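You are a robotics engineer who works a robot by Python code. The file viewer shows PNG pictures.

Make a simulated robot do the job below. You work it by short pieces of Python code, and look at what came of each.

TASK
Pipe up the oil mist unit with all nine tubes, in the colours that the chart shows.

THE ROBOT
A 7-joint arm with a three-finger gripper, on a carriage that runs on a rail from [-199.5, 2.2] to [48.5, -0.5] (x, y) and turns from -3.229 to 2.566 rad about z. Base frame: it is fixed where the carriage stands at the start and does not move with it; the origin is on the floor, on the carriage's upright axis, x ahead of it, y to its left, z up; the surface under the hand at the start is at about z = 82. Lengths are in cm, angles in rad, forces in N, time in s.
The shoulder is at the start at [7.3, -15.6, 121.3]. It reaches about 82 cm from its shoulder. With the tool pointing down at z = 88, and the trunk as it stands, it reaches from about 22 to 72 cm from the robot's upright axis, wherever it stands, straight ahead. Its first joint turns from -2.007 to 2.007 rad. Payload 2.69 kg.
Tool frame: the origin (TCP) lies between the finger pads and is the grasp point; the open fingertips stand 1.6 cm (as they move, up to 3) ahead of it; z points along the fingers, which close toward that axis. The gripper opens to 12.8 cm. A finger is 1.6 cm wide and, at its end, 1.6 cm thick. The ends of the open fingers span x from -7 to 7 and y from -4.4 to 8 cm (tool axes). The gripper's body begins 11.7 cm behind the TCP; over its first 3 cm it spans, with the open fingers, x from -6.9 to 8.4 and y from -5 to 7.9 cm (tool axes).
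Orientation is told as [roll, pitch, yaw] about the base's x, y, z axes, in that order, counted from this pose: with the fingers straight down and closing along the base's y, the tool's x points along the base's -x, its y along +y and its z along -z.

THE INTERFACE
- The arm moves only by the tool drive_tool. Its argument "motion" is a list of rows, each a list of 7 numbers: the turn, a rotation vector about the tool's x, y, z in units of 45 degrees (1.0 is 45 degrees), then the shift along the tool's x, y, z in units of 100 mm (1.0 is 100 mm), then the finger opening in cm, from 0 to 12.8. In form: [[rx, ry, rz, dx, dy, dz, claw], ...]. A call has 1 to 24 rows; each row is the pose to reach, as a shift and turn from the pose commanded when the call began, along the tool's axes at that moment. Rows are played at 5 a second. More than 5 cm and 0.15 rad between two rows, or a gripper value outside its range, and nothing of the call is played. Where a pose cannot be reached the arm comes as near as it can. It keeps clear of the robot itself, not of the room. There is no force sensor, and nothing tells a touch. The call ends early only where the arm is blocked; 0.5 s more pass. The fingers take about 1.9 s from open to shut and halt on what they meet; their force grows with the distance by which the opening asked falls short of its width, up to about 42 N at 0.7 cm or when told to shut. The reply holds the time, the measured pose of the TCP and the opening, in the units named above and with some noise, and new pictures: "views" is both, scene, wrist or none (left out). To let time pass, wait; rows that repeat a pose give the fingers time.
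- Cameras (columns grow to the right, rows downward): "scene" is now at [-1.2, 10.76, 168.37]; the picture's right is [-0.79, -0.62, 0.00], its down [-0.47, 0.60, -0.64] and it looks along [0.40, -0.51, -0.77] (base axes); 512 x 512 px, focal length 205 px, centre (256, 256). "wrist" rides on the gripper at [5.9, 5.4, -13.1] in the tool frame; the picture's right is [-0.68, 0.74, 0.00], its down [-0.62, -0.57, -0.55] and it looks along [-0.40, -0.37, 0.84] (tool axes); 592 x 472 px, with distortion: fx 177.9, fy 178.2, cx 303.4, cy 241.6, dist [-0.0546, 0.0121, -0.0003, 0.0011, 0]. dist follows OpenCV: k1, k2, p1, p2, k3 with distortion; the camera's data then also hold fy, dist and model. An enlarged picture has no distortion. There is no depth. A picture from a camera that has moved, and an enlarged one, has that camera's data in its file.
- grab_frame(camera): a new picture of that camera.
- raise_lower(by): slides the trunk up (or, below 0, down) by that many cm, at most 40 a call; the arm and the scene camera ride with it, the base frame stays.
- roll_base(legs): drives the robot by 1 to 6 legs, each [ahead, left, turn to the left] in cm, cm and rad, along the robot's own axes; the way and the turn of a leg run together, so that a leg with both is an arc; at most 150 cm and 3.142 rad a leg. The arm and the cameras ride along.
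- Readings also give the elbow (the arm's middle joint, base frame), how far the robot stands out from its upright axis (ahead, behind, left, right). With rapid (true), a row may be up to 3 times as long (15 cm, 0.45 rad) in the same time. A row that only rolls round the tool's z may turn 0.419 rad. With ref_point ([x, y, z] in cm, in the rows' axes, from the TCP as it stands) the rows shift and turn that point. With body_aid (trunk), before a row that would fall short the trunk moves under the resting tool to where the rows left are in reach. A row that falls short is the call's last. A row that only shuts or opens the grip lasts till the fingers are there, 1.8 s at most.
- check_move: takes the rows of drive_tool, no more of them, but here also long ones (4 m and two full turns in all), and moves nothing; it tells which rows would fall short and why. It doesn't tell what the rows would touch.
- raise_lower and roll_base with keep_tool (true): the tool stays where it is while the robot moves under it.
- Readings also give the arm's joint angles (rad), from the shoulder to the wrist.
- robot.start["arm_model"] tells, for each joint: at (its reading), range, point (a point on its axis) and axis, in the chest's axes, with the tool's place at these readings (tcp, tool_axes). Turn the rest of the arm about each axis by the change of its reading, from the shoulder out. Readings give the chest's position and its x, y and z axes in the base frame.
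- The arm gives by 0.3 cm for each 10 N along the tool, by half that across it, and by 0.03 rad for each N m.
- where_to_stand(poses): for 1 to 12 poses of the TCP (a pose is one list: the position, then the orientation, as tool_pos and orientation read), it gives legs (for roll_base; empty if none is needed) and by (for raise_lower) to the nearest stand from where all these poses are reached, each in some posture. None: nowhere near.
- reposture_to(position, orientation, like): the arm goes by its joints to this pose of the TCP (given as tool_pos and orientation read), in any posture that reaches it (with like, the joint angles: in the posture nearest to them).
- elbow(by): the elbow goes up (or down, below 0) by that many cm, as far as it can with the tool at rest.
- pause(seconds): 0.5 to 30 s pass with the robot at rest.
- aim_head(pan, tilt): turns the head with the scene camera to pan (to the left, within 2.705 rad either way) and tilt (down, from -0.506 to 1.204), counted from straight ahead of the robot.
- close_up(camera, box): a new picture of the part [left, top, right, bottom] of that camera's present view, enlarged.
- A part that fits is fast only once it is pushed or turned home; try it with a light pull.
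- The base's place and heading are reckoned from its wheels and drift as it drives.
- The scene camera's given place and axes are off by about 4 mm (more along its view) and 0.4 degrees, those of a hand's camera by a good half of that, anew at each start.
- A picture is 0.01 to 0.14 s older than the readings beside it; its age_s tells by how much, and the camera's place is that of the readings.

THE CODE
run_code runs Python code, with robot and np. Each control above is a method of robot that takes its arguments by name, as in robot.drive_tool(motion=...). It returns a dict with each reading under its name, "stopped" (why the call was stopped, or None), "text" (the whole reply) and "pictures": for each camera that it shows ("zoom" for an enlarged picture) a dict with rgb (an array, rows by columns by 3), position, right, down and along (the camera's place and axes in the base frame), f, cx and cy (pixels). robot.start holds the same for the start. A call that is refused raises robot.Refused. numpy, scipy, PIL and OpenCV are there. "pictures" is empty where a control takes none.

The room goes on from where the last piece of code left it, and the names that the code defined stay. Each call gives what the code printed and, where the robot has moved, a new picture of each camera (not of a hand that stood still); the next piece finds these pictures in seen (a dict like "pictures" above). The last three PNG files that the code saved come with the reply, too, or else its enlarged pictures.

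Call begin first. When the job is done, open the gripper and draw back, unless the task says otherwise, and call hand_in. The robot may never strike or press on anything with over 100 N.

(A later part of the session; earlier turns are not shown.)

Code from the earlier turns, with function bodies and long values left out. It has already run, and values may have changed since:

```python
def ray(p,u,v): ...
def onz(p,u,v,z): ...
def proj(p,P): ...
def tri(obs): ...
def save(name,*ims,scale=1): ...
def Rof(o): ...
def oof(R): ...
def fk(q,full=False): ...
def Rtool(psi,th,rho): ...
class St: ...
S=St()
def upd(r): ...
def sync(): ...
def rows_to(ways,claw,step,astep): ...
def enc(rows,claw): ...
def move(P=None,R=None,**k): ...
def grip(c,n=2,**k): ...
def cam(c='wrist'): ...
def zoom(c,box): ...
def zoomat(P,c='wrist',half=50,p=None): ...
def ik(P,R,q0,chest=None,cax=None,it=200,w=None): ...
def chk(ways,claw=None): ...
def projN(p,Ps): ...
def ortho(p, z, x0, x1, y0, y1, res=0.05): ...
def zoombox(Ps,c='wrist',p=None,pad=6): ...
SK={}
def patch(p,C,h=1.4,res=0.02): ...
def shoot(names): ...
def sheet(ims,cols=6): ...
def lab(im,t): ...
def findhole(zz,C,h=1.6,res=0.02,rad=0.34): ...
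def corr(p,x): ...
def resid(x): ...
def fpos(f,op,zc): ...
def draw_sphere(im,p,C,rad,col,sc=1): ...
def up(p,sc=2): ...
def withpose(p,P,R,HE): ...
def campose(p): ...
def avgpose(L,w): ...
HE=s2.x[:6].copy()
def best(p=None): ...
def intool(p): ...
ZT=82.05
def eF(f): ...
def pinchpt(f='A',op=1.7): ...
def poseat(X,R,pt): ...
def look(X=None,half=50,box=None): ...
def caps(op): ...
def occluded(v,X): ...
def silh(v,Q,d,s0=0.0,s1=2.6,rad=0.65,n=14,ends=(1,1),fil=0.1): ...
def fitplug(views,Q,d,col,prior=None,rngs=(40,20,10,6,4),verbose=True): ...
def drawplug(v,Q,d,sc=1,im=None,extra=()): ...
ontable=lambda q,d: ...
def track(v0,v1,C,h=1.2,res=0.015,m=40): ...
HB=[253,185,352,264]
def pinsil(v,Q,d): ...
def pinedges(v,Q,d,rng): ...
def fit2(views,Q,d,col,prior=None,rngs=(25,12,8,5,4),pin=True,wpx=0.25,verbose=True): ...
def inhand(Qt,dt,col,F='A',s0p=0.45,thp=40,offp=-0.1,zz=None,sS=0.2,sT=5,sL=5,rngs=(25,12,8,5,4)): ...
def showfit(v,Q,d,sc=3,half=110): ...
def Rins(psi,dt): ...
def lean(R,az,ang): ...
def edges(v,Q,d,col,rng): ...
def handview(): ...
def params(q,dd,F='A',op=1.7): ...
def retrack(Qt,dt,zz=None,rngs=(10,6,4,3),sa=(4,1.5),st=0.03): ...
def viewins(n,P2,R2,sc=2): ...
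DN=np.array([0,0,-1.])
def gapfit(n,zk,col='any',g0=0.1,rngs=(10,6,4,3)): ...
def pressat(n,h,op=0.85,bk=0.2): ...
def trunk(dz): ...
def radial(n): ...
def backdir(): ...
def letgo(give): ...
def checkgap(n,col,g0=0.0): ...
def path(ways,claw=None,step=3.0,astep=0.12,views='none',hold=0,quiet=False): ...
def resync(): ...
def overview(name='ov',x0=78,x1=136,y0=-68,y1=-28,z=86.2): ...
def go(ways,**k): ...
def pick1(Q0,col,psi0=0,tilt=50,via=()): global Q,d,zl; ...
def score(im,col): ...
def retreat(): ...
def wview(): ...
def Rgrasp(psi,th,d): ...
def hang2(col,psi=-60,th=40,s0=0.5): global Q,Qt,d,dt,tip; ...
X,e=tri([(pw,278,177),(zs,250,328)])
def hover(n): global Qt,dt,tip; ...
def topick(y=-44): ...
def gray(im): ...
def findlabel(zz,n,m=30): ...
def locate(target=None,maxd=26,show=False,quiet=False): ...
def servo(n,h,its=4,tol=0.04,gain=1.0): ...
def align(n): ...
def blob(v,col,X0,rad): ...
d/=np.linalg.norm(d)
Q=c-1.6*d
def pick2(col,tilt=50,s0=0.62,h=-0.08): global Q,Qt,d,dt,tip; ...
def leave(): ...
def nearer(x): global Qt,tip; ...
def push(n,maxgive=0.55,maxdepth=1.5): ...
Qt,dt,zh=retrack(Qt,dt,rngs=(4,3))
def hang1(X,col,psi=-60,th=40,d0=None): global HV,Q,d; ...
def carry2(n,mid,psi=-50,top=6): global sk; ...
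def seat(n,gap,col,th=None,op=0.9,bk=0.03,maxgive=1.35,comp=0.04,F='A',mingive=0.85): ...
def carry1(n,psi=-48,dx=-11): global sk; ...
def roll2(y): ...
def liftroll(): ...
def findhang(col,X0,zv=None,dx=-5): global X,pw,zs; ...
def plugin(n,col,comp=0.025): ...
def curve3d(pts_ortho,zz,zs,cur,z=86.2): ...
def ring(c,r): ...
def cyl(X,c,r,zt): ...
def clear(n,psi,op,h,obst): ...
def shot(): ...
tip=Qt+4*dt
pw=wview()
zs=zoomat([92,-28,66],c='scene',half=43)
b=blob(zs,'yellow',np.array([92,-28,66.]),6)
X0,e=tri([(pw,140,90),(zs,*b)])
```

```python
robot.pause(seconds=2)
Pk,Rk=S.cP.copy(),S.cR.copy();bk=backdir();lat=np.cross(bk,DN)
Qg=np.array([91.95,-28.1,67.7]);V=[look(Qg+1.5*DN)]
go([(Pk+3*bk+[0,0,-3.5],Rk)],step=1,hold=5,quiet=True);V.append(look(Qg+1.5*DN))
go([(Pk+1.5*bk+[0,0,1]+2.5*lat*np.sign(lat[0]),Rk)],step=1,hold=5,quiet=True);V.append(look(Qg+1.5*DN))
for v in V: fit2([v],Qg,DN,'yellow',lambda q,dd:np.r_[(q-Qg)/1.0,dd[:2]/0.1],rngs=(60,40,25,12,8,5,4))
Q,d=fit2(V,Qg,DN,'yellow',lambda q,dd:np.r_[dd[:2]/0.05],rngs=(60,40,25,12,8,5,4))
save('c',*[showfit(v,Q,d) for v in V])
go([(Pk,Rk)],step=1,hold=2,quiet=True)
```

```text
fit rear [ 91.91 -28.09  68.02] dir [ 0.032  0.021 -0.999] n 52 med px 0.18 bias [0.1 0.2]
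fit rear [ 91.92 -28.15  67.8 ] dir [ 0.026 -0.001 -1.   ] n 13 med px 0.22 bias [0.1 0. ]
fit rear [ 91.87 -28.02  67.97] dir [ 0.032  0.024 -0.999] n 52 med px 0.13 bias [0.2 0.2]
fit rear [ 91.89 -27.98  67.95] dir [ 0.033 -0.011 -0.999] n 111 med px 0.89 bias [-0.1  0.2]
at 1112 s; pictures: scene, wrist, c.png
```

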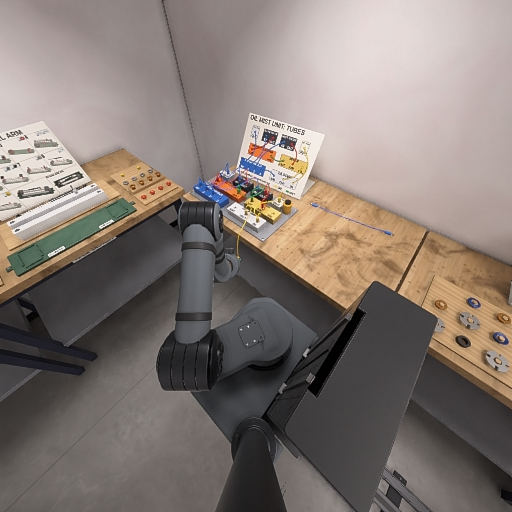

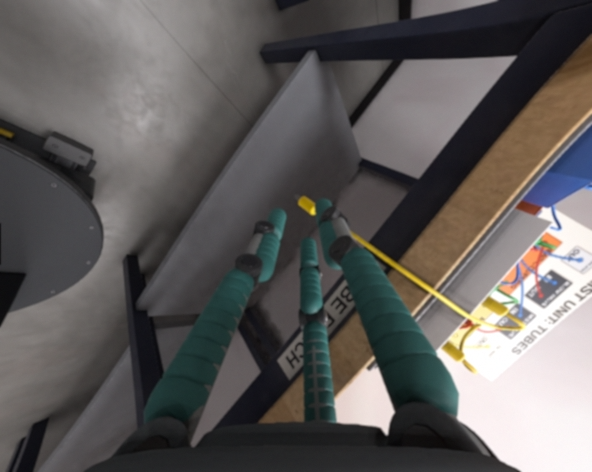

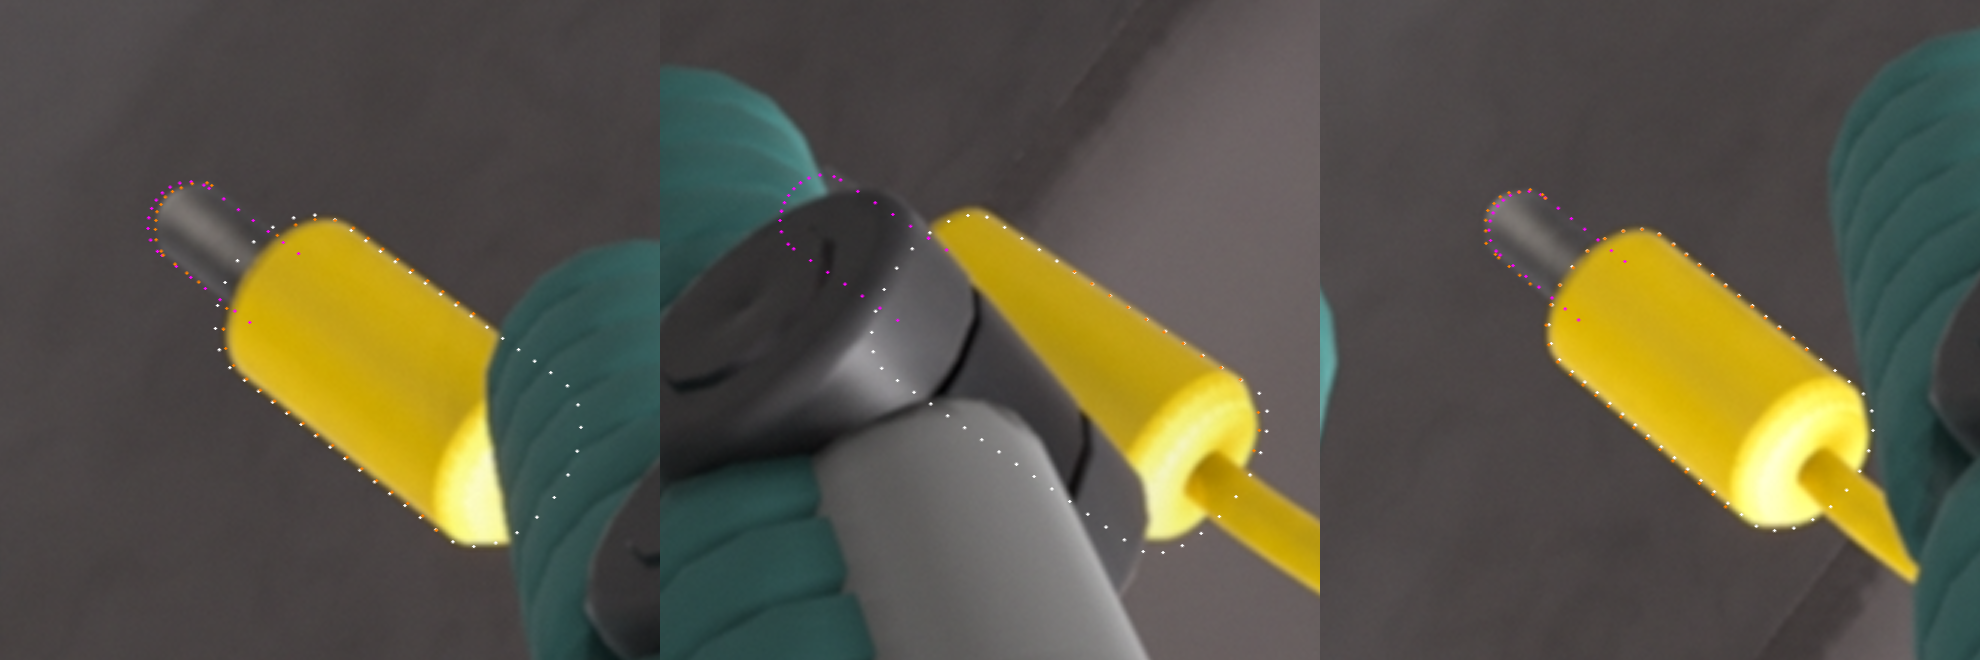

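```python
Q=np.array([91.9,-28.1,67.85]);d=np.array([0.032,0.02,-1]);d/=np.linalg.norm(d)
hang2('yellow',psi=-60,s0=0.55)
```

```text
fit rear [ 91.86 -28.1   67.83] dir [ 0.029  0.022 -0.999] n 57 med px 0.40 bias [-1.   0.2]
theta 40.5 lat -0.0 s0 0.63 off -0.10 side -0.02
corr [-0.12  0.05  0.  ]
at [ 90.79 -26.27  68.56] err [-0.01  0.03 -0.17] aerr 0.002 op 1.68 q [-1.04  1.92  1.2   1.99  0.33 -0.87  0.82] t 1117.5
fit rear [-0.99  0.57  2.21] dir [ 0.577 -0.321  0.751] n 29 med px 0.46 bias [-0.7  0.2]
theta 41.3 lat 0.6 s0 0.40 off -0.08 side 0.01 tip [ 1.32 -0.71  5.21]
fit rear [-1.    0.57  2.14] dir [ 0.586 -0.307  0.75 ] n 31 med px 0.25 bias [-0.   0.1]
theta 41.4 lat 1.6 s0 0.45 off -0.04 side 0.00 tip [ 1.34 -0.66  5.14]
at 1118 s; pictures: scene, wrist, a.png
```

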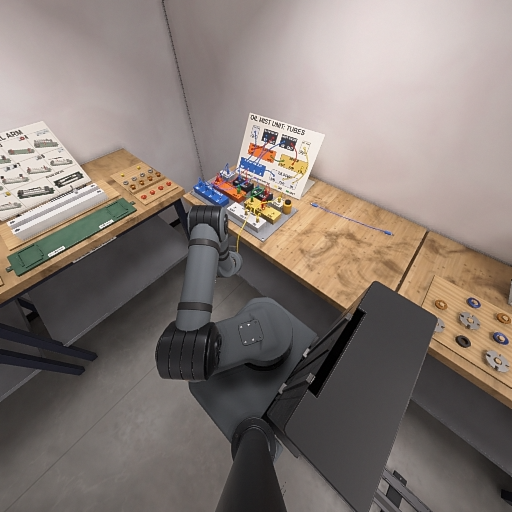

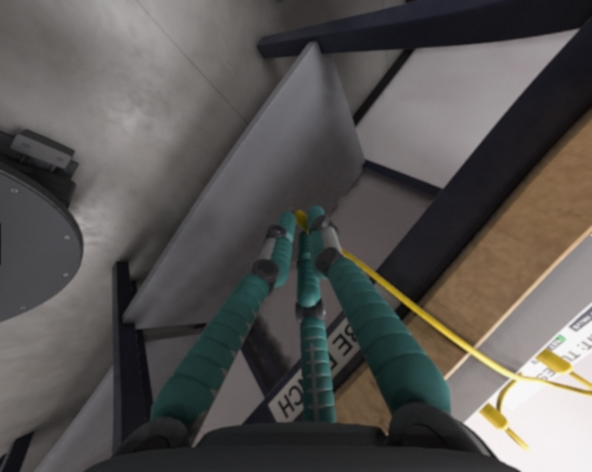

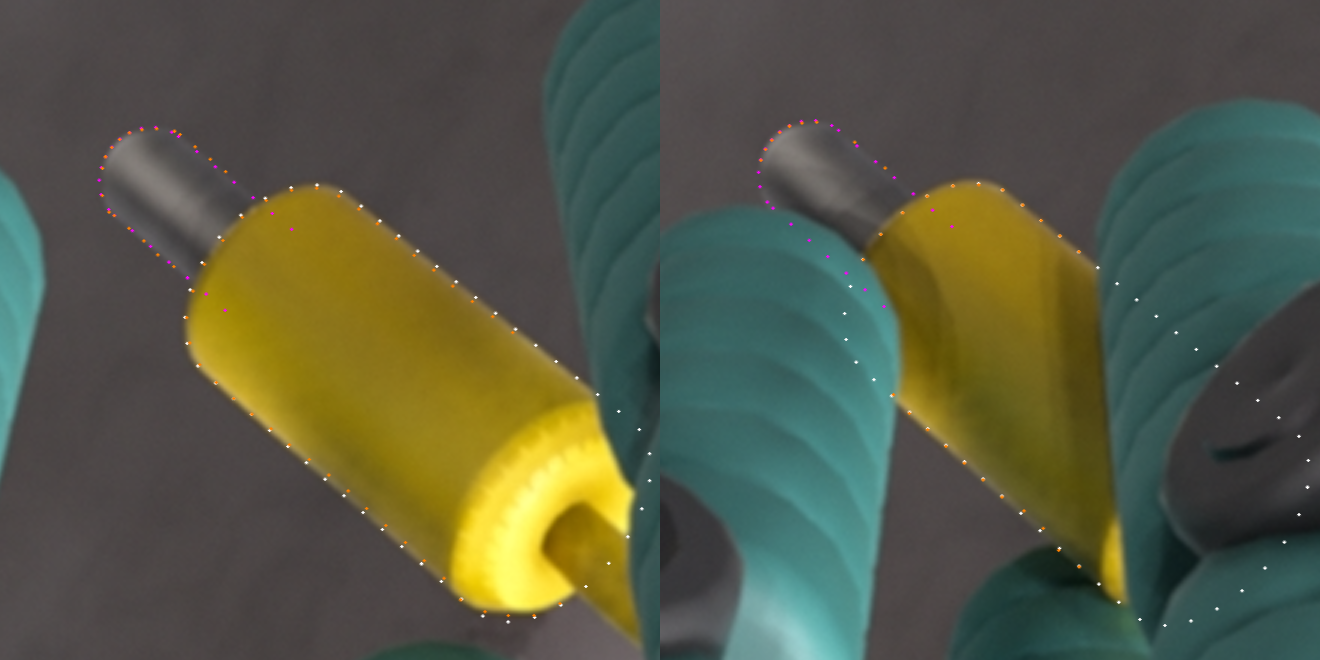

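```python
carry2('mixOIL',[[92,-35,102],[90.5,-44,104],[87.5,-48,100]],psi=-55,top=7)
zs=zoomat([90,-44,89],c='scene',half=36);save('b',up(zs,2))
```

```text
would fall short: row 3, 4, 5 (row 3: the arm can't take that pose from this posture; short by 0.6 cm and 0.0 rad; another posture of the arm reaches the last pose; with body_aid the robot looks for a place from which the rows are in reach)
Traceback (most recent call last):
  File "code151", line 1, in <module>
    carry2('mixOIL',[[92,-35,102],[90.5,-44,104],[87.5,-48,100]],psi=-55,top=7)
    ~~~~~~^^^^^^^^^^^^^^^^^^^^^^^^^^^^^^^^^^^^^^^^^^^^^^^^^^^^^^^^^^^^^^^^^^^^^
  File "code95", line 5, in carry2
    go([poseat(t0+[0,2,3],S.cR,tip),poseat([t0[0],-24,84],Rins(-60,dt),tip),poseat([t0[0],-27,95],Ri,tip)]+[poseat(m,Ri,tip) for m in mid]+[poseat(sk+[0,0,top],Ri,tip),poseat(sk+[0,0,2.3],Ri,tip)],step=1.5,hold=4)
    ~~^^^^^^^^^^^^^^^^^^^^^^^^^^^^^^^^^^^^^^^^^^^^^^^^^^^^^^^^^^^^^^^^^^^^^^^^^^^^^^^^^^^^^^^^^^^^^^^^^^^^^^^^^^^^^^^^^^^^^^^^^^^^^^^^^^^^^^^^^^^^^^^^^^^^^^^^^^^^^^^^^^^^^^^^^^^^^^^^^^^^^^^^^^^^^^^^^^^^^^^^^^^^^^^
  File "code63", line 4, in go
    if 'every row' not in t: print(t);raise RuntimeError('reach')
                                      ^^^^^^^^^^^^^^^^^^^^^^^^^^^
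RuntimeError: reach
at 1118 s; pictures: scene, wrist
```

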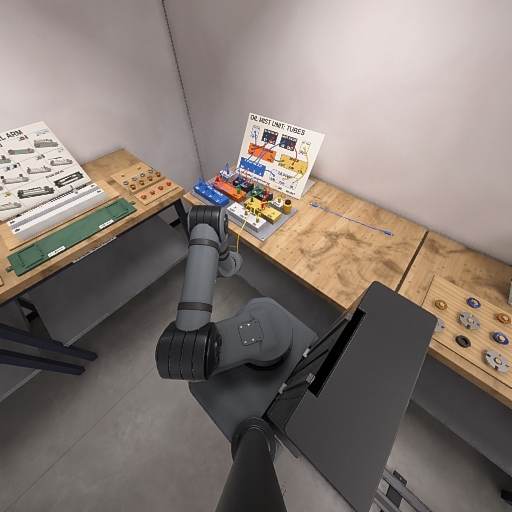

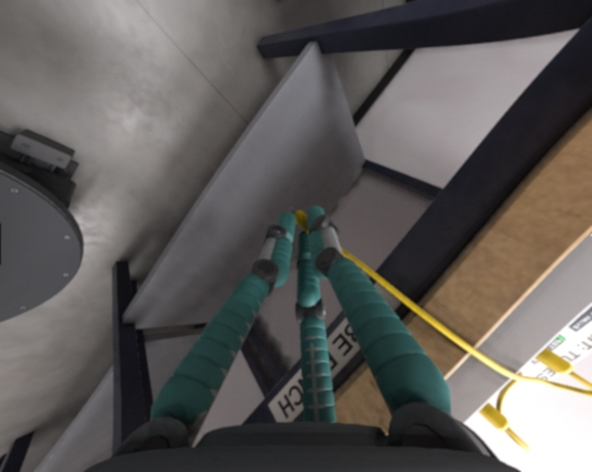

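```python
sk=SK['mixOIL'];t0=S.cP+S.cR@tip
def mk(pa,xa,pb):
    Ra=Rins(pa,dt);Rb=Rins(pb,dt)
    return [poseat(t0+[0,2,3],S.cR,tip),poseat([xa,-24,84],Rins(-60,dt),tip),poseat([xa,-27,95],Ra,tip),poseat([xa-0.5,-35,101],Ra,tip),poseat([91,-44,102],Ra,tip),poseat([87.5,-48,99],Rb,tip),poseat(sk+[0,0,7],Rb,tip),poseat(sk+[0,0,2.3],Rb,tip)]
for a in [(-62,92,-58),(-62,94,-55),(-55,95,-55),(-66,93,-55)]:
    print(a,chk(mk(*a)+[poseat(sk+[0,0,-2],Rins(a[2],dt),tip)])[:150])
```

```text
(-62, 92, -58) every row is in reach
(-62, 94, -55) every row is in reach
(-55, 95, -55) every row is in reach
(-66, 93, -55) every row is in reach
at 1118 s; pictures: scene, wrist
```

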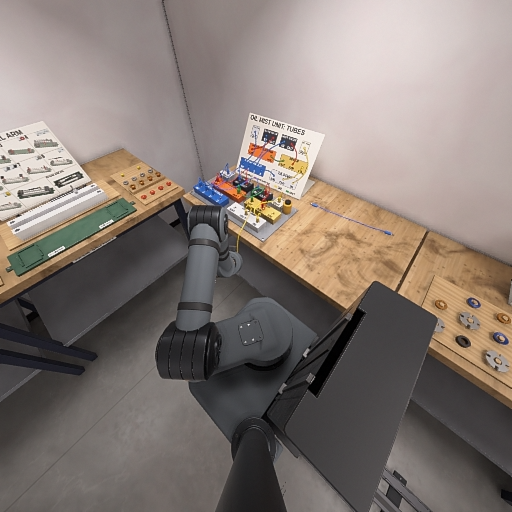

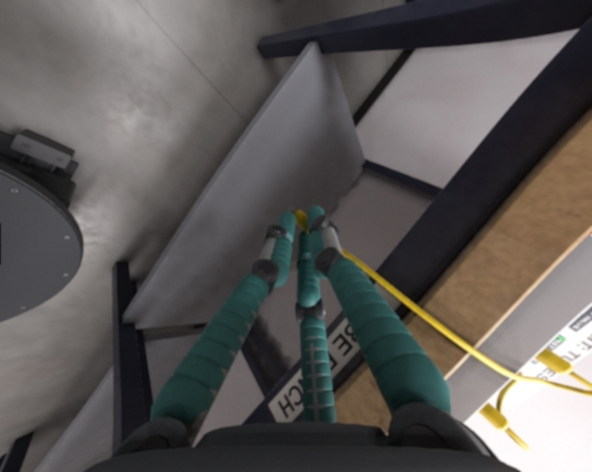

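```python
go(mk(-62,93.5,-55),step=1.5,hold=4)
hover('mixOIL')
zs=zoomat([90,-44,89],c='scene',half=36);save('b',up(zs,2))
```

```text
at [ 85.09 -45.51  93.16] err [-0.05  0.34 -0.02] aerr 0.005 op 1.68 q [ 0.57  0.65  0.21  2.51  2.46  0.38 -2.41] t 1129.7
theta 41.0 lat 1.4 s0 0.45 off -0.04 side -0.00 tip [ 1.32 -0.67  5.15]
locate ['mixOIL', 'LmixOIL', 'LpumpIN', 'LmixOUT', 'LmistOUT', 'LmistIN', 'LheadMIST'] dP vs cmd [-0.16  0.35 -0.08] rot [-0.0026 -0.003  -0.0024] res [0.2 0.6 0.5 0.1 0.1 0.3 0.1]
[-0.16  0.31  2.23]
at 1130 s; pictures: scene, wrist, loc.png, a.png, b.png
```

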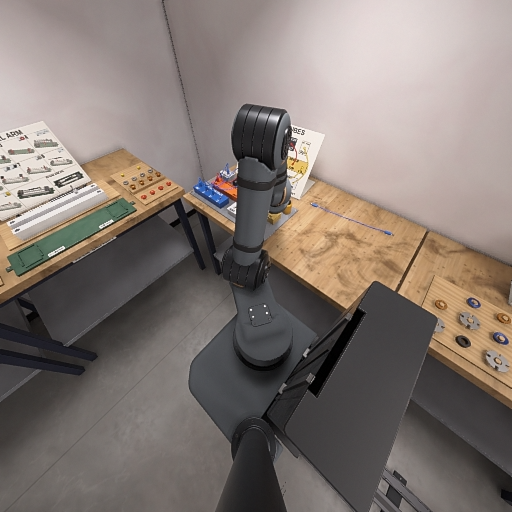

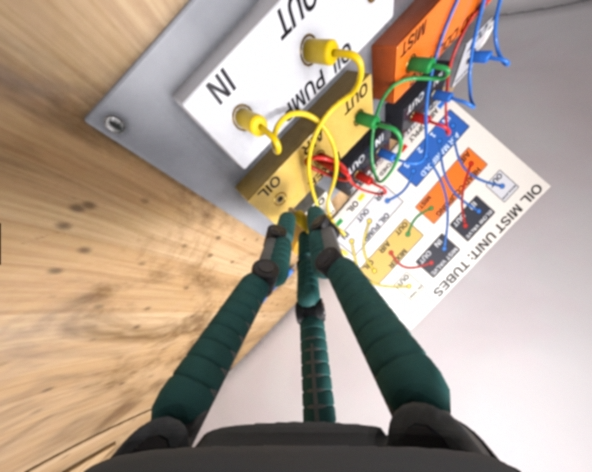

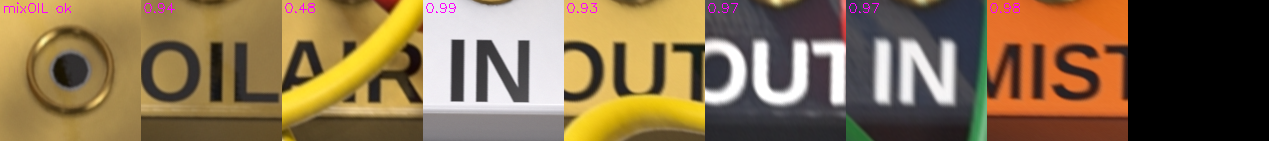

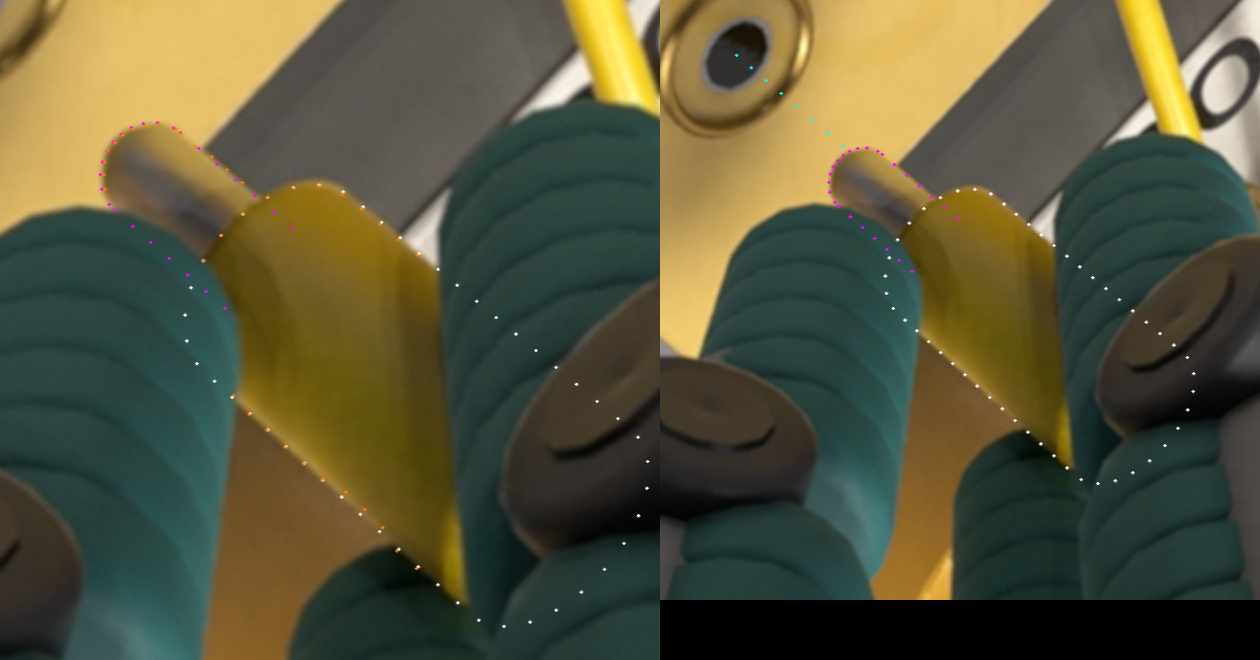

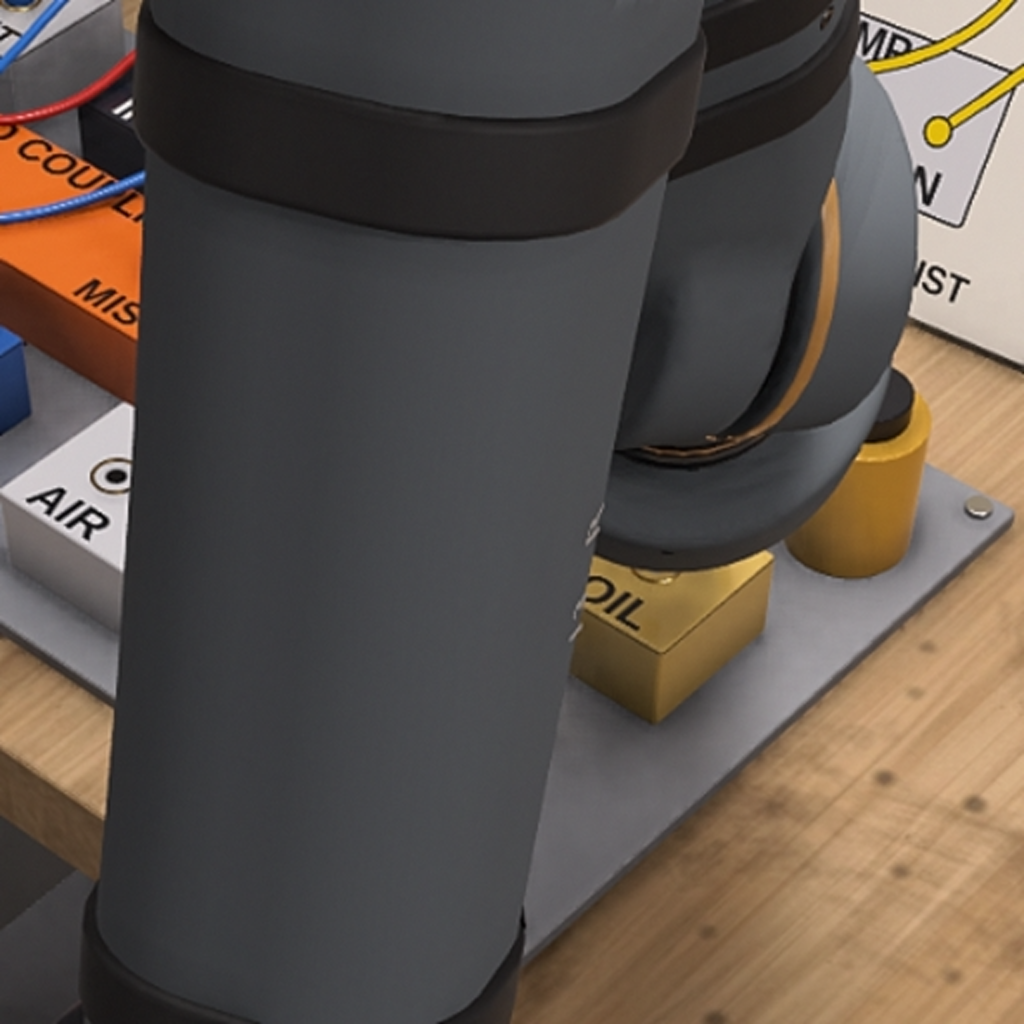

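```python
plugin('mixOIL','any')
```

```text
servo 1.1 err [0.04 0.03 0.02] axis [ 0.3 -0.6] 6 True its 1
  servo 0.6 err [0.04 0.02 0.01] axis [ 0.3 -0.6] 6 True its 1
  tip [-0.07 -0.08  0.36] want 0.36 give -0.02 1.68 5
  tip [-0.1   0.06  0.13] want 0.11 give -0.09 1.68 5
  tip [ 0.01 -0.03  0.14] want 0.11 give 0.06 1.68 5
  tip [ 0.01  0.02 -0.14] want -0.14 give 0.01 1.68 5
  tip [ 0.02  0.01 -0.29] want -0.39 give 0.11 1.68 5
  tip [ 0.02 -0.   -0.64] want -0.64 give -0.08 1.68 5
  tip [ 0.03  0.01 -0.78] want -0.94 give 0.11 1.68 5
  tip [ 0.    0.02 -0.84] want -1.24 give 0.28 1.68 4
  tip [ 0.01  0.   -1.08] want -1.54 give 0.46 1.68 4
  tip [ 0.01  0.   -1.28] want -1.84 give 0.52 1.72 4
  press start err [0.   0.06 0.07] 5
  pinch bk 0.07 side -0.04 h 3.57 give -0.02 0.97 5
  pinch bk 0.04 side -0.04 h 3.46 give 0.15 0.95 5
  pinch bk 0.07 side -0.01 h 3.25 give 0.15 0.96 5
  pinch bk 0.09 side 0.00 h 3.20 give 0.35 0.96 5
  pinch bk 0.09 side 0.05 h 3.17 give 0.59 0.96 5
  pinch bk 0.08 side 0.04 h 3.15 give 0.76 0.96 5
  pinch bk 0.11 side 0.03 h 3.14 give 0.88 0.96 3
mixOIL gap 0.02 tilt [0.1 0.1]
at 1155 s; pictures: scene, wrist, push.png, seat.png, gap.png
```

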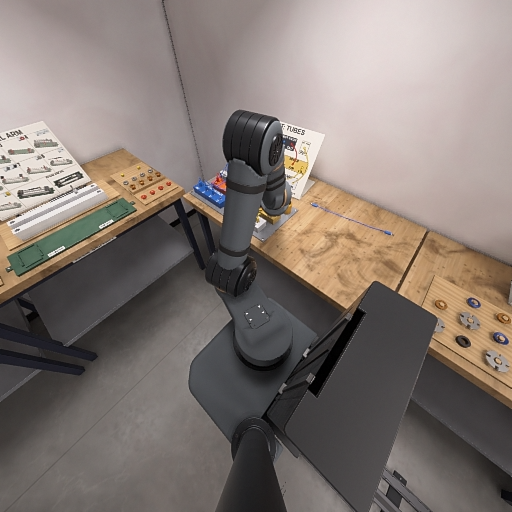

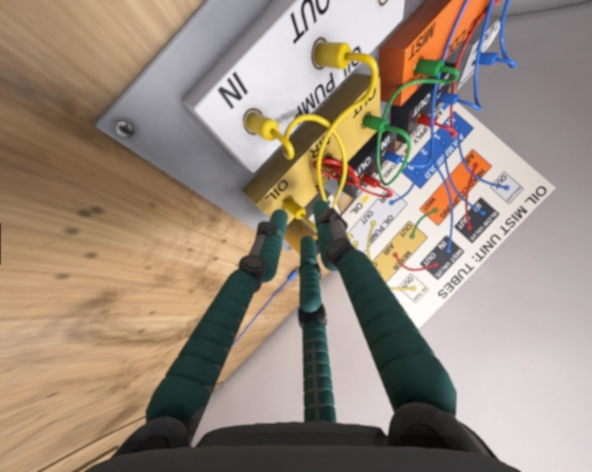

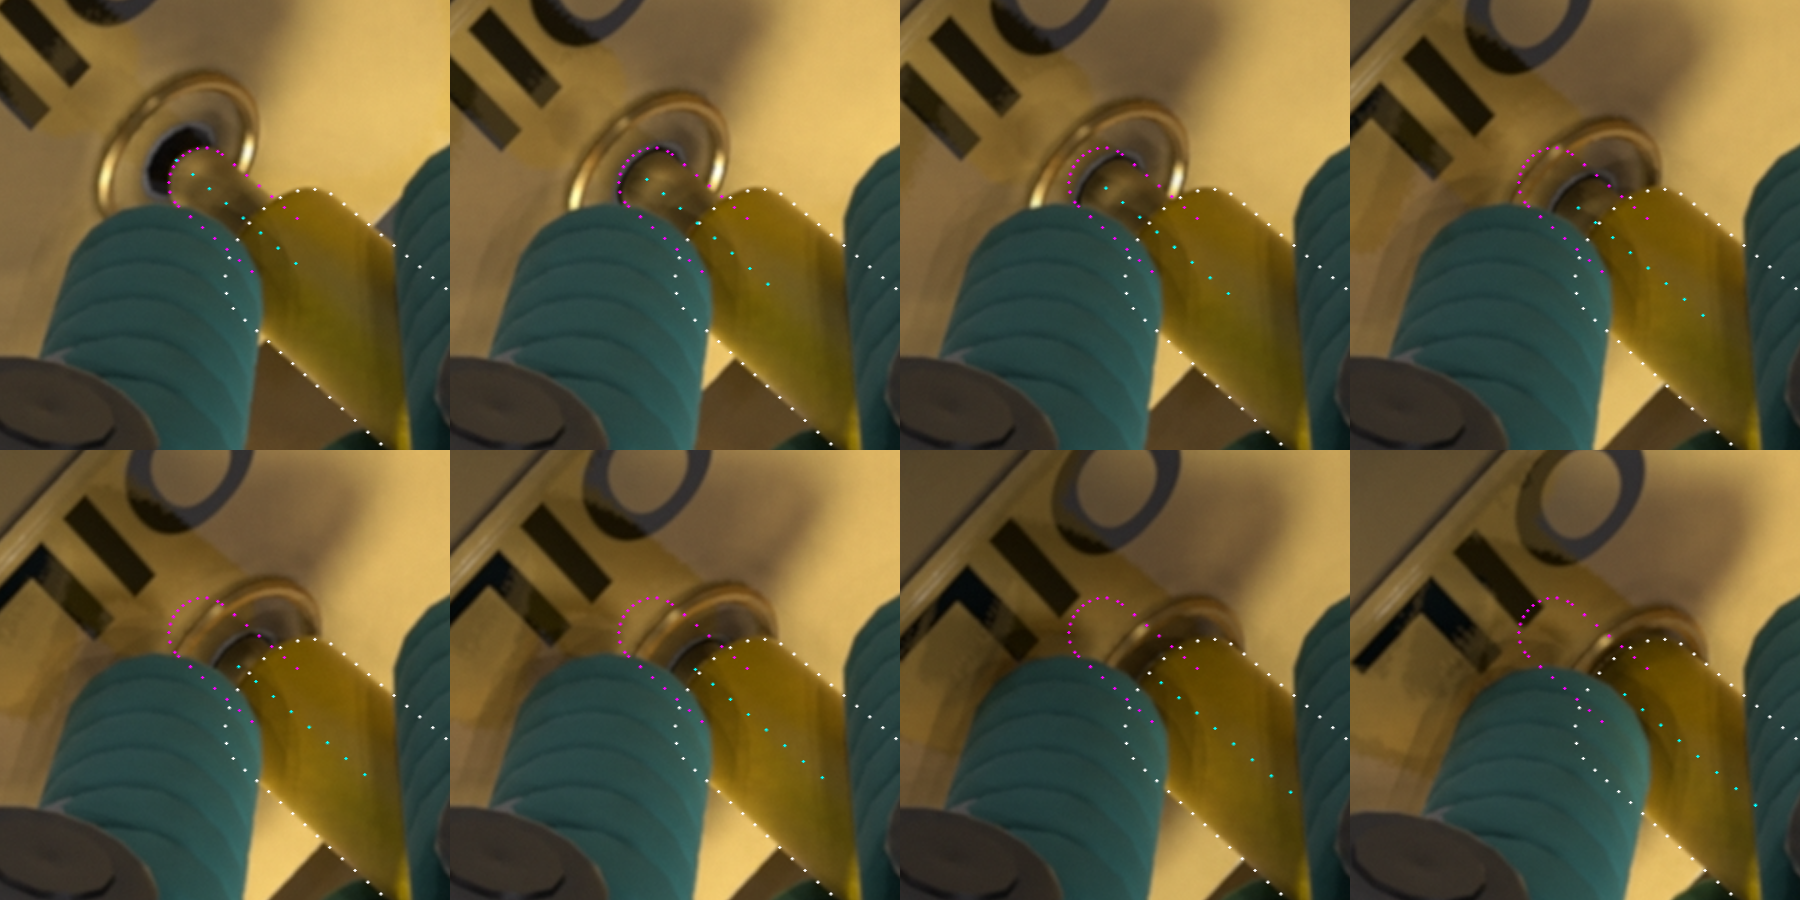

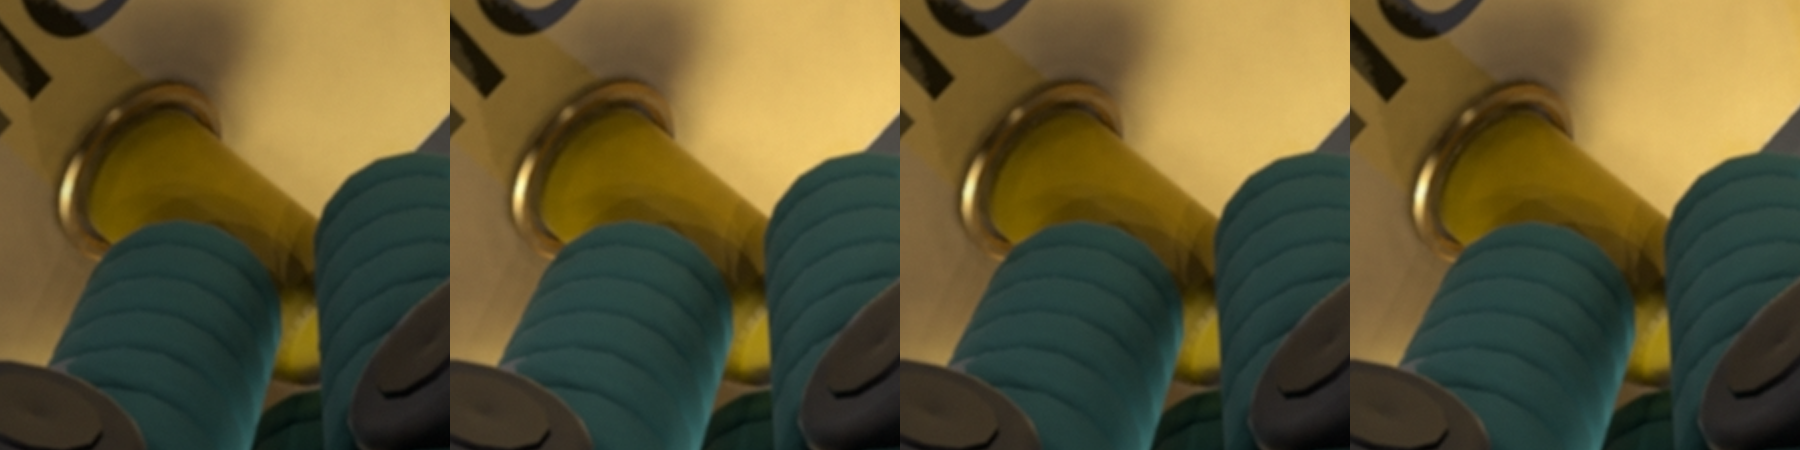

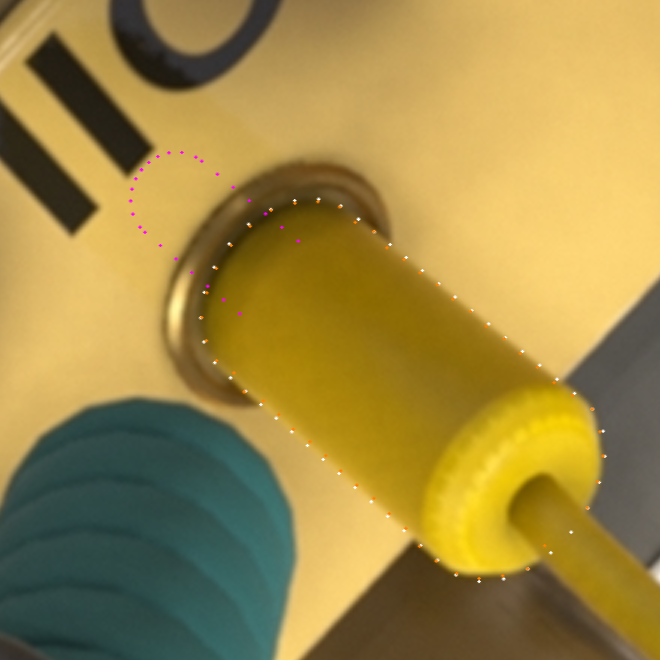

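```python
retreat()
go([(S.cP+[-3,2,5],Rtool(-45,40,120)),([80,-48,107],Rtool(-30,35,50)),([74,-60,104],Rtool(-10,35,-20))],step=2.5,claw=2.6,hold=3)
zs=zoomat([95,-46,89],c='scene',half=40);save('b',up(zs,2))
for tl in (30,35,38,41,44,47,50):
    Rp=Rtool(8,tl,-30)
    print(tl,chk([poseat([74.6,-69.6,ZT+10.5],Rp,pinchpt()),poseat([75.9,-69.5,ZT+0.7],Rp,pinchpt())])[:130])
```

```text
at [ 73.8  -59.58 104.25] err [-0.2   0.42  0.25] aerr 0.004 op 2.55 q [0.92 0.77 0.65 1.07 0.1  1.7  1.35] t 1161.2
30 would fall short: row 1, 2 (row 1: the arm is stretched; short by 4.5 cm and 0.07 rad; no clear posture reaches the last pose from
35 would fall short: row 1, 2 (row 1: the arm is stretched; short by 4.3 cm and 0.07 rad; no clear posture reaches the last pose from
38 would fall short: row 1, 2 (row 1: the arm is stretched; short by 4.2 cm and 0.07 rad; no clear posture reaches the last pose from
41 would fall short: row 1, 2 (row 1: the arm is stretched; short by 4.2 cm and 0.07 rad; no clear posture reaches the last pose from
44 would fall short: row 1, 2 (row 1: the arm is stretched; short by 4.1 cm and 0.087 rad; no clear posture reaches the last pose fro
47 would fall short: row 1, 2 (row 1: the arm is stretched; short by 4.0 cm and 0.087 rad; no clear posture reaches the last pose fro
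50 would fall short: row 1, 2 (row 1: the arm is stretched; short by 4.0 cm and 0.105 rad; no clear posture reaches the last pose fro
at 1161 s; pictures: scene, wrist, b.png
```

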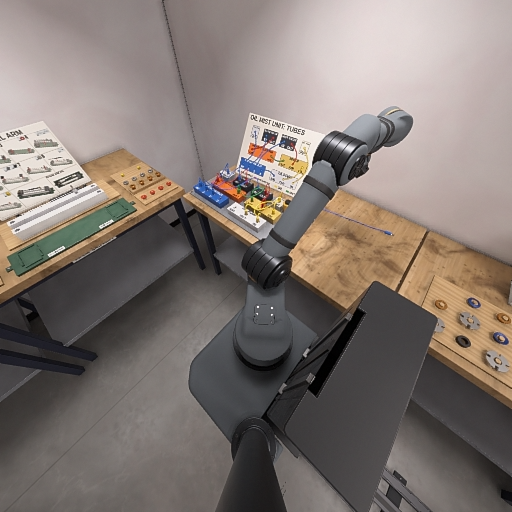

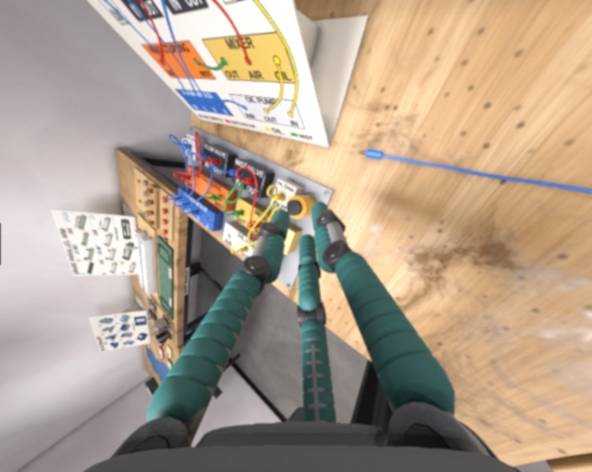

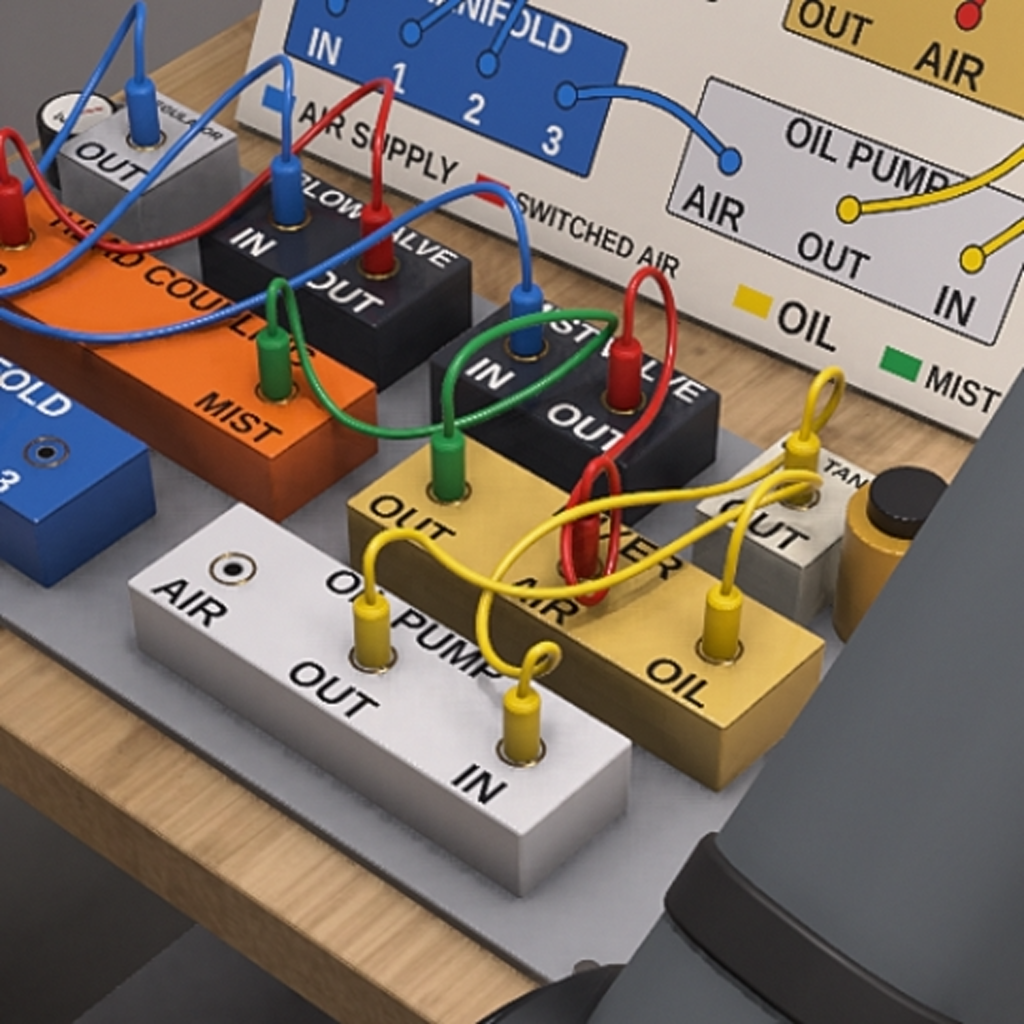

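```python
for ps in (-6,-10,-14):
    Rp=Rtool(ps,50,-30)
    print(ps,chk([poseat([74.6,-69.2,ZT+10.5],Rp,pinchpt()),poseat([76.4,-69.4,ZT+0.7],Rp,pinchpt())])[:130])
Rp=Rtool(-12,50,-30)
go([poseat([74.4,-68.6,ZT+10.5],Rp,pinchpt())],claw=3.0,hold=3)
d0=np.array([np.cos(0.14),np.sin(0.14),0]);Q0=np.array([75.3,-69.6,ZT+0.65])
zl=look(Q0+1.5*d0)
Q,d=fit2([zl],Q0,d0,'blue',lambda q,dd:np.array([(q[2]-ZT-0.65)/0.02,dd[2]/0.01]),rngs=(40,25,12,8,5,4))
save('a',showfit(zl,Q,d))
```

```text
-6 every row is in reach
-10 every row is in reach
-14 every row is in reach
at [ 72.97 -68.26  94.87] err [-0.11  0.06  0.11] aerr 0.006 op 2.96 q [1.08 0.67 1.06 0.85 0.43 1.59 1.36] t 1162.9
fit rear [ 75.33 -69.73  82.7 ] dir [ 0.987  0.163 -0.001] n 48 med px 0.38 bias [-0.6 -0. ]
at 1163 s; pictures: scene, wrist, a.png
```

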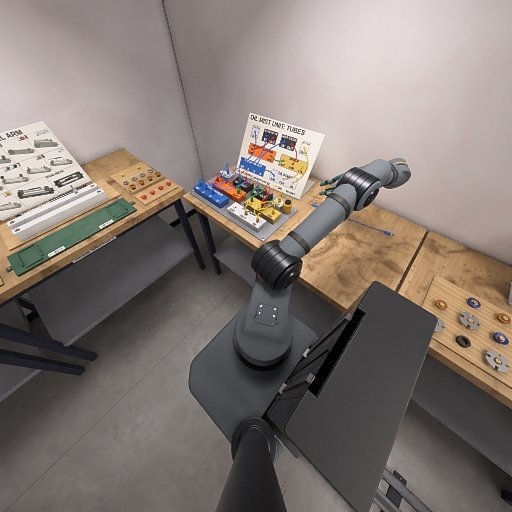

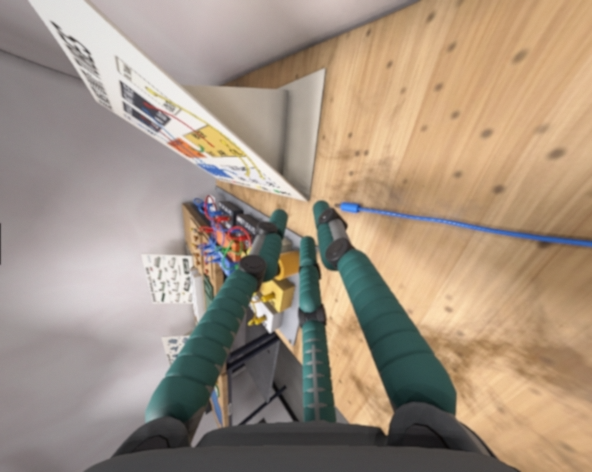

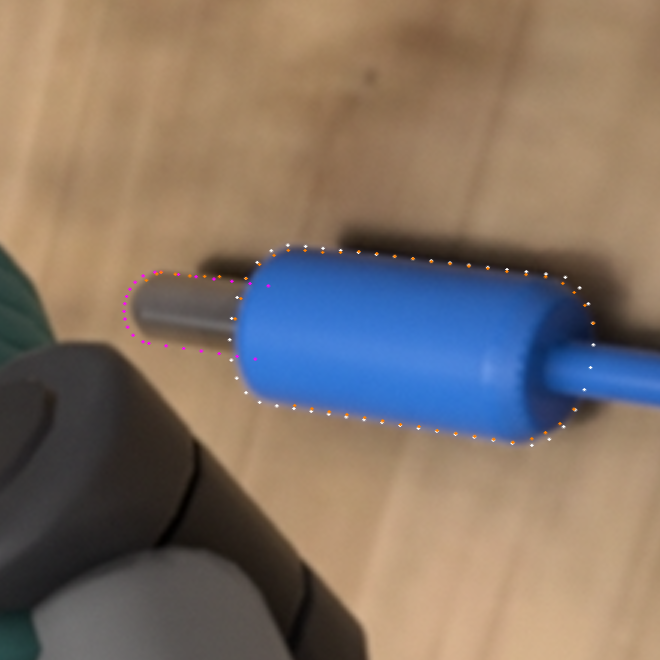

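```python
Rp=Rtool(-7,50,-30);X=Q+1.1*d;X[2]=ZT+0.8;h=-0.08
go([poseat(X+[0,0,6],Rp,pinchpt())],step=1.5,hold=2,quiet=True);o1=0.5*(S.P+campose(cam())[0])-S.cP
go([poseat(X+[0,0,1.6],Rp,pinchpt())],step=1.5,hold=3,quiet=True);o2=0.5*(S.P+campose(cam())[0])-S.cP
oz=np.clip((o1[2]+o2[2])/2,-0.2,0.25)
z2=look(box=HB);z2=dict(withpose(z2,S.cP+[0,0,oz],S.cR,HE),P=S.cP+[0,0,oz],R=S.cR.copy())
Q2,d2=fit2([z2],Q,d,'blue',lambda q,dd:np.r_[(q[2]-Q[2])/0.03,(q-Q)[:2]/0.3,(dd-d)/0.01],rngs=(25,12,8,5,4))
sh=(Q2+2.6*d2-Q-2.6*d)[:2];print('shift',sh.round(2),'oz %.2f'%oz);im0=showfit(z2,Q2,d2)
if np.linalg.norm(sh)>0.6: save('a',im0);raise RuntimeError('shift')
X[:2]+=sh
move(*poseat(X+[0,0,1.3],Rp,pinchpt()),step=0.5,quiet=True)
move(*poseat(X+[0,0,h-oz+0.25],Rp,pinchpt()),step=0.4,hold=2,quiet=True)
grip(2.2,3,quiet=True);move(*poseat(X+[0,0,h-oz],Rp,pinchpt()),hold=1);grip(0.9,4)
Pdown=S.cP.copy()
move(S.cP+[0,0,2],step=1,hold=2)
save('b',im0,up(zoom('wrist',HB),1.3))
```

```text
fit rear [ 75.26 -70.13  82.7 ] dir [ 0.987  0.161 -0.002] n 24 med px 0.23 bias [ 0.1 -0.4]
shift [-0.07 -0.4 ] oz 0.12
at [ 74.65 -69.41  85.18] err [-0.36  0.38  0.33] aerr 0.003 op 2.2 q [1.24 0.43 1.36 0.62 0.46 1.55 1.32] t 1168.9
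at [ 74.89 -69.38  85.01] err [-0.12  0.41  0.16] aerr 0.006 op 1.72 q [1.24 0.43 1.36 0.62 0.46 1.55 1.32] t 1170.5
at [ 74.8  -69.53  86.87] err [-0.21  0.26  0.02] aerr 0.007 op 1.68 q [1.23 0.44 1.32 0.64 0.45 1.57 1.34] t 1171.4
at 1171 s; pictures: scene, wrist, b.png
```

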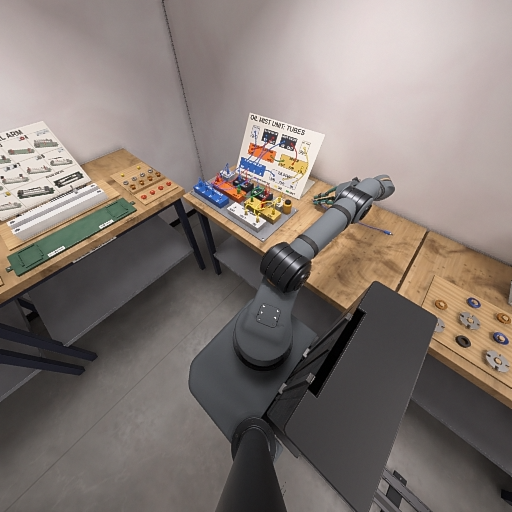

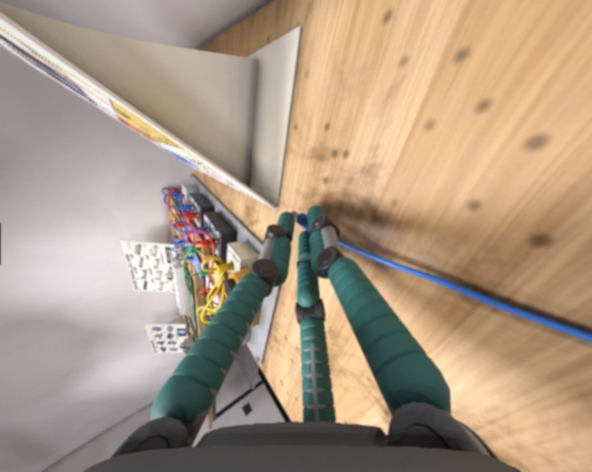

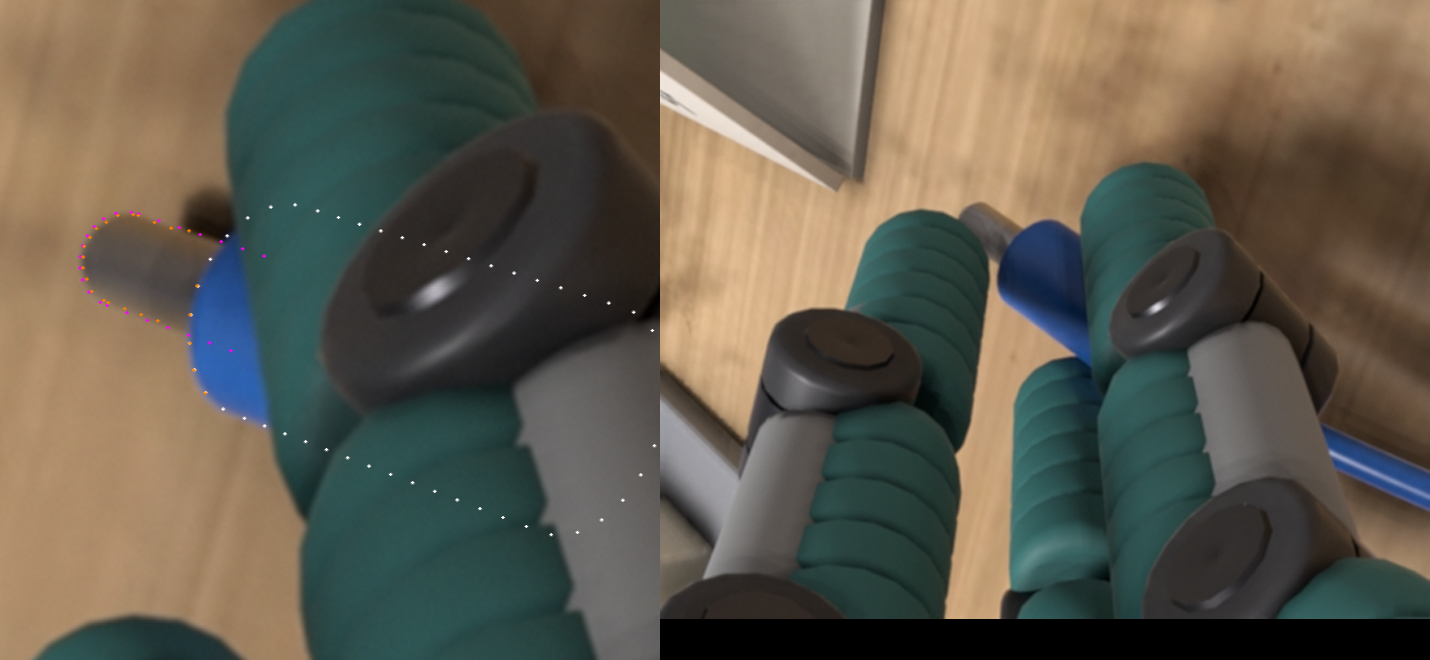

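```python
Rp=Rtool(8,50,-30);Xn=np.array([71.5,-53,ZT+0.8])
go([poseat(Xn+[0,0,2.5],Rp,pinchpt())],step=1.2,hold=3);o1=0.5*(S.P+campose(cam())[0])-S.cP
move(*poseat(Xn+[0,0,0.1-np.clip(o1[2],-0.2,0.2)],Rp,pinchpt()),step=0.5,hold=2)
grip(2.0,3,quiet=True);move(S.cP+[0,0,0.15],quiet=True);grip(2.6,3,quiet=True)
move(S.cP+[0,0,3],step=1,hold=2)
pick1([70.6,-53.2],'blue',psi0=10);print(Q,d)
```

```text
at [ 70.   -52.97  87.55] err [-0.17  0.22 -0.01] aerr 0.002 op 1.68 q [0.91 0.99 1.   1.33 0.27 1.65 0.74] t 1175.1
at [ 70.02 -52.94  85.18] err [-0.15  0.25  0.05] aerr 0.002 op 1.68 q [0.9  1.   1.06 1.32 0.3  1.6  0.72] t 1176.6
at [ 70.06 -52.86  88.29] err [-0.11  0.33  0.01] aerr 0.004 op 2.55 q [0.9  0.99 0.98 1.34 0.26 1.66 0.74] t 1180.1
at [ 68.53 -53.19  94.97] err [-0.05  0.37  0.21] aerr 0.007 op 2.55 q [0.99 0.91 0.86 1.29 0.14 1.86 0.75] t 1181.4
fit rear [ 70.65 -53.09  82.7 ] dir [ 0.954  0.299 -0.002] n 67 med px 0.45 bias [-0.8 -0.5]
[ 70.64731719 -53.08650451  82.69936058] [ 0.95418809  0.29920213 -0.00178042]
at 1181 s; pictures: scene, wrist, a.png
```

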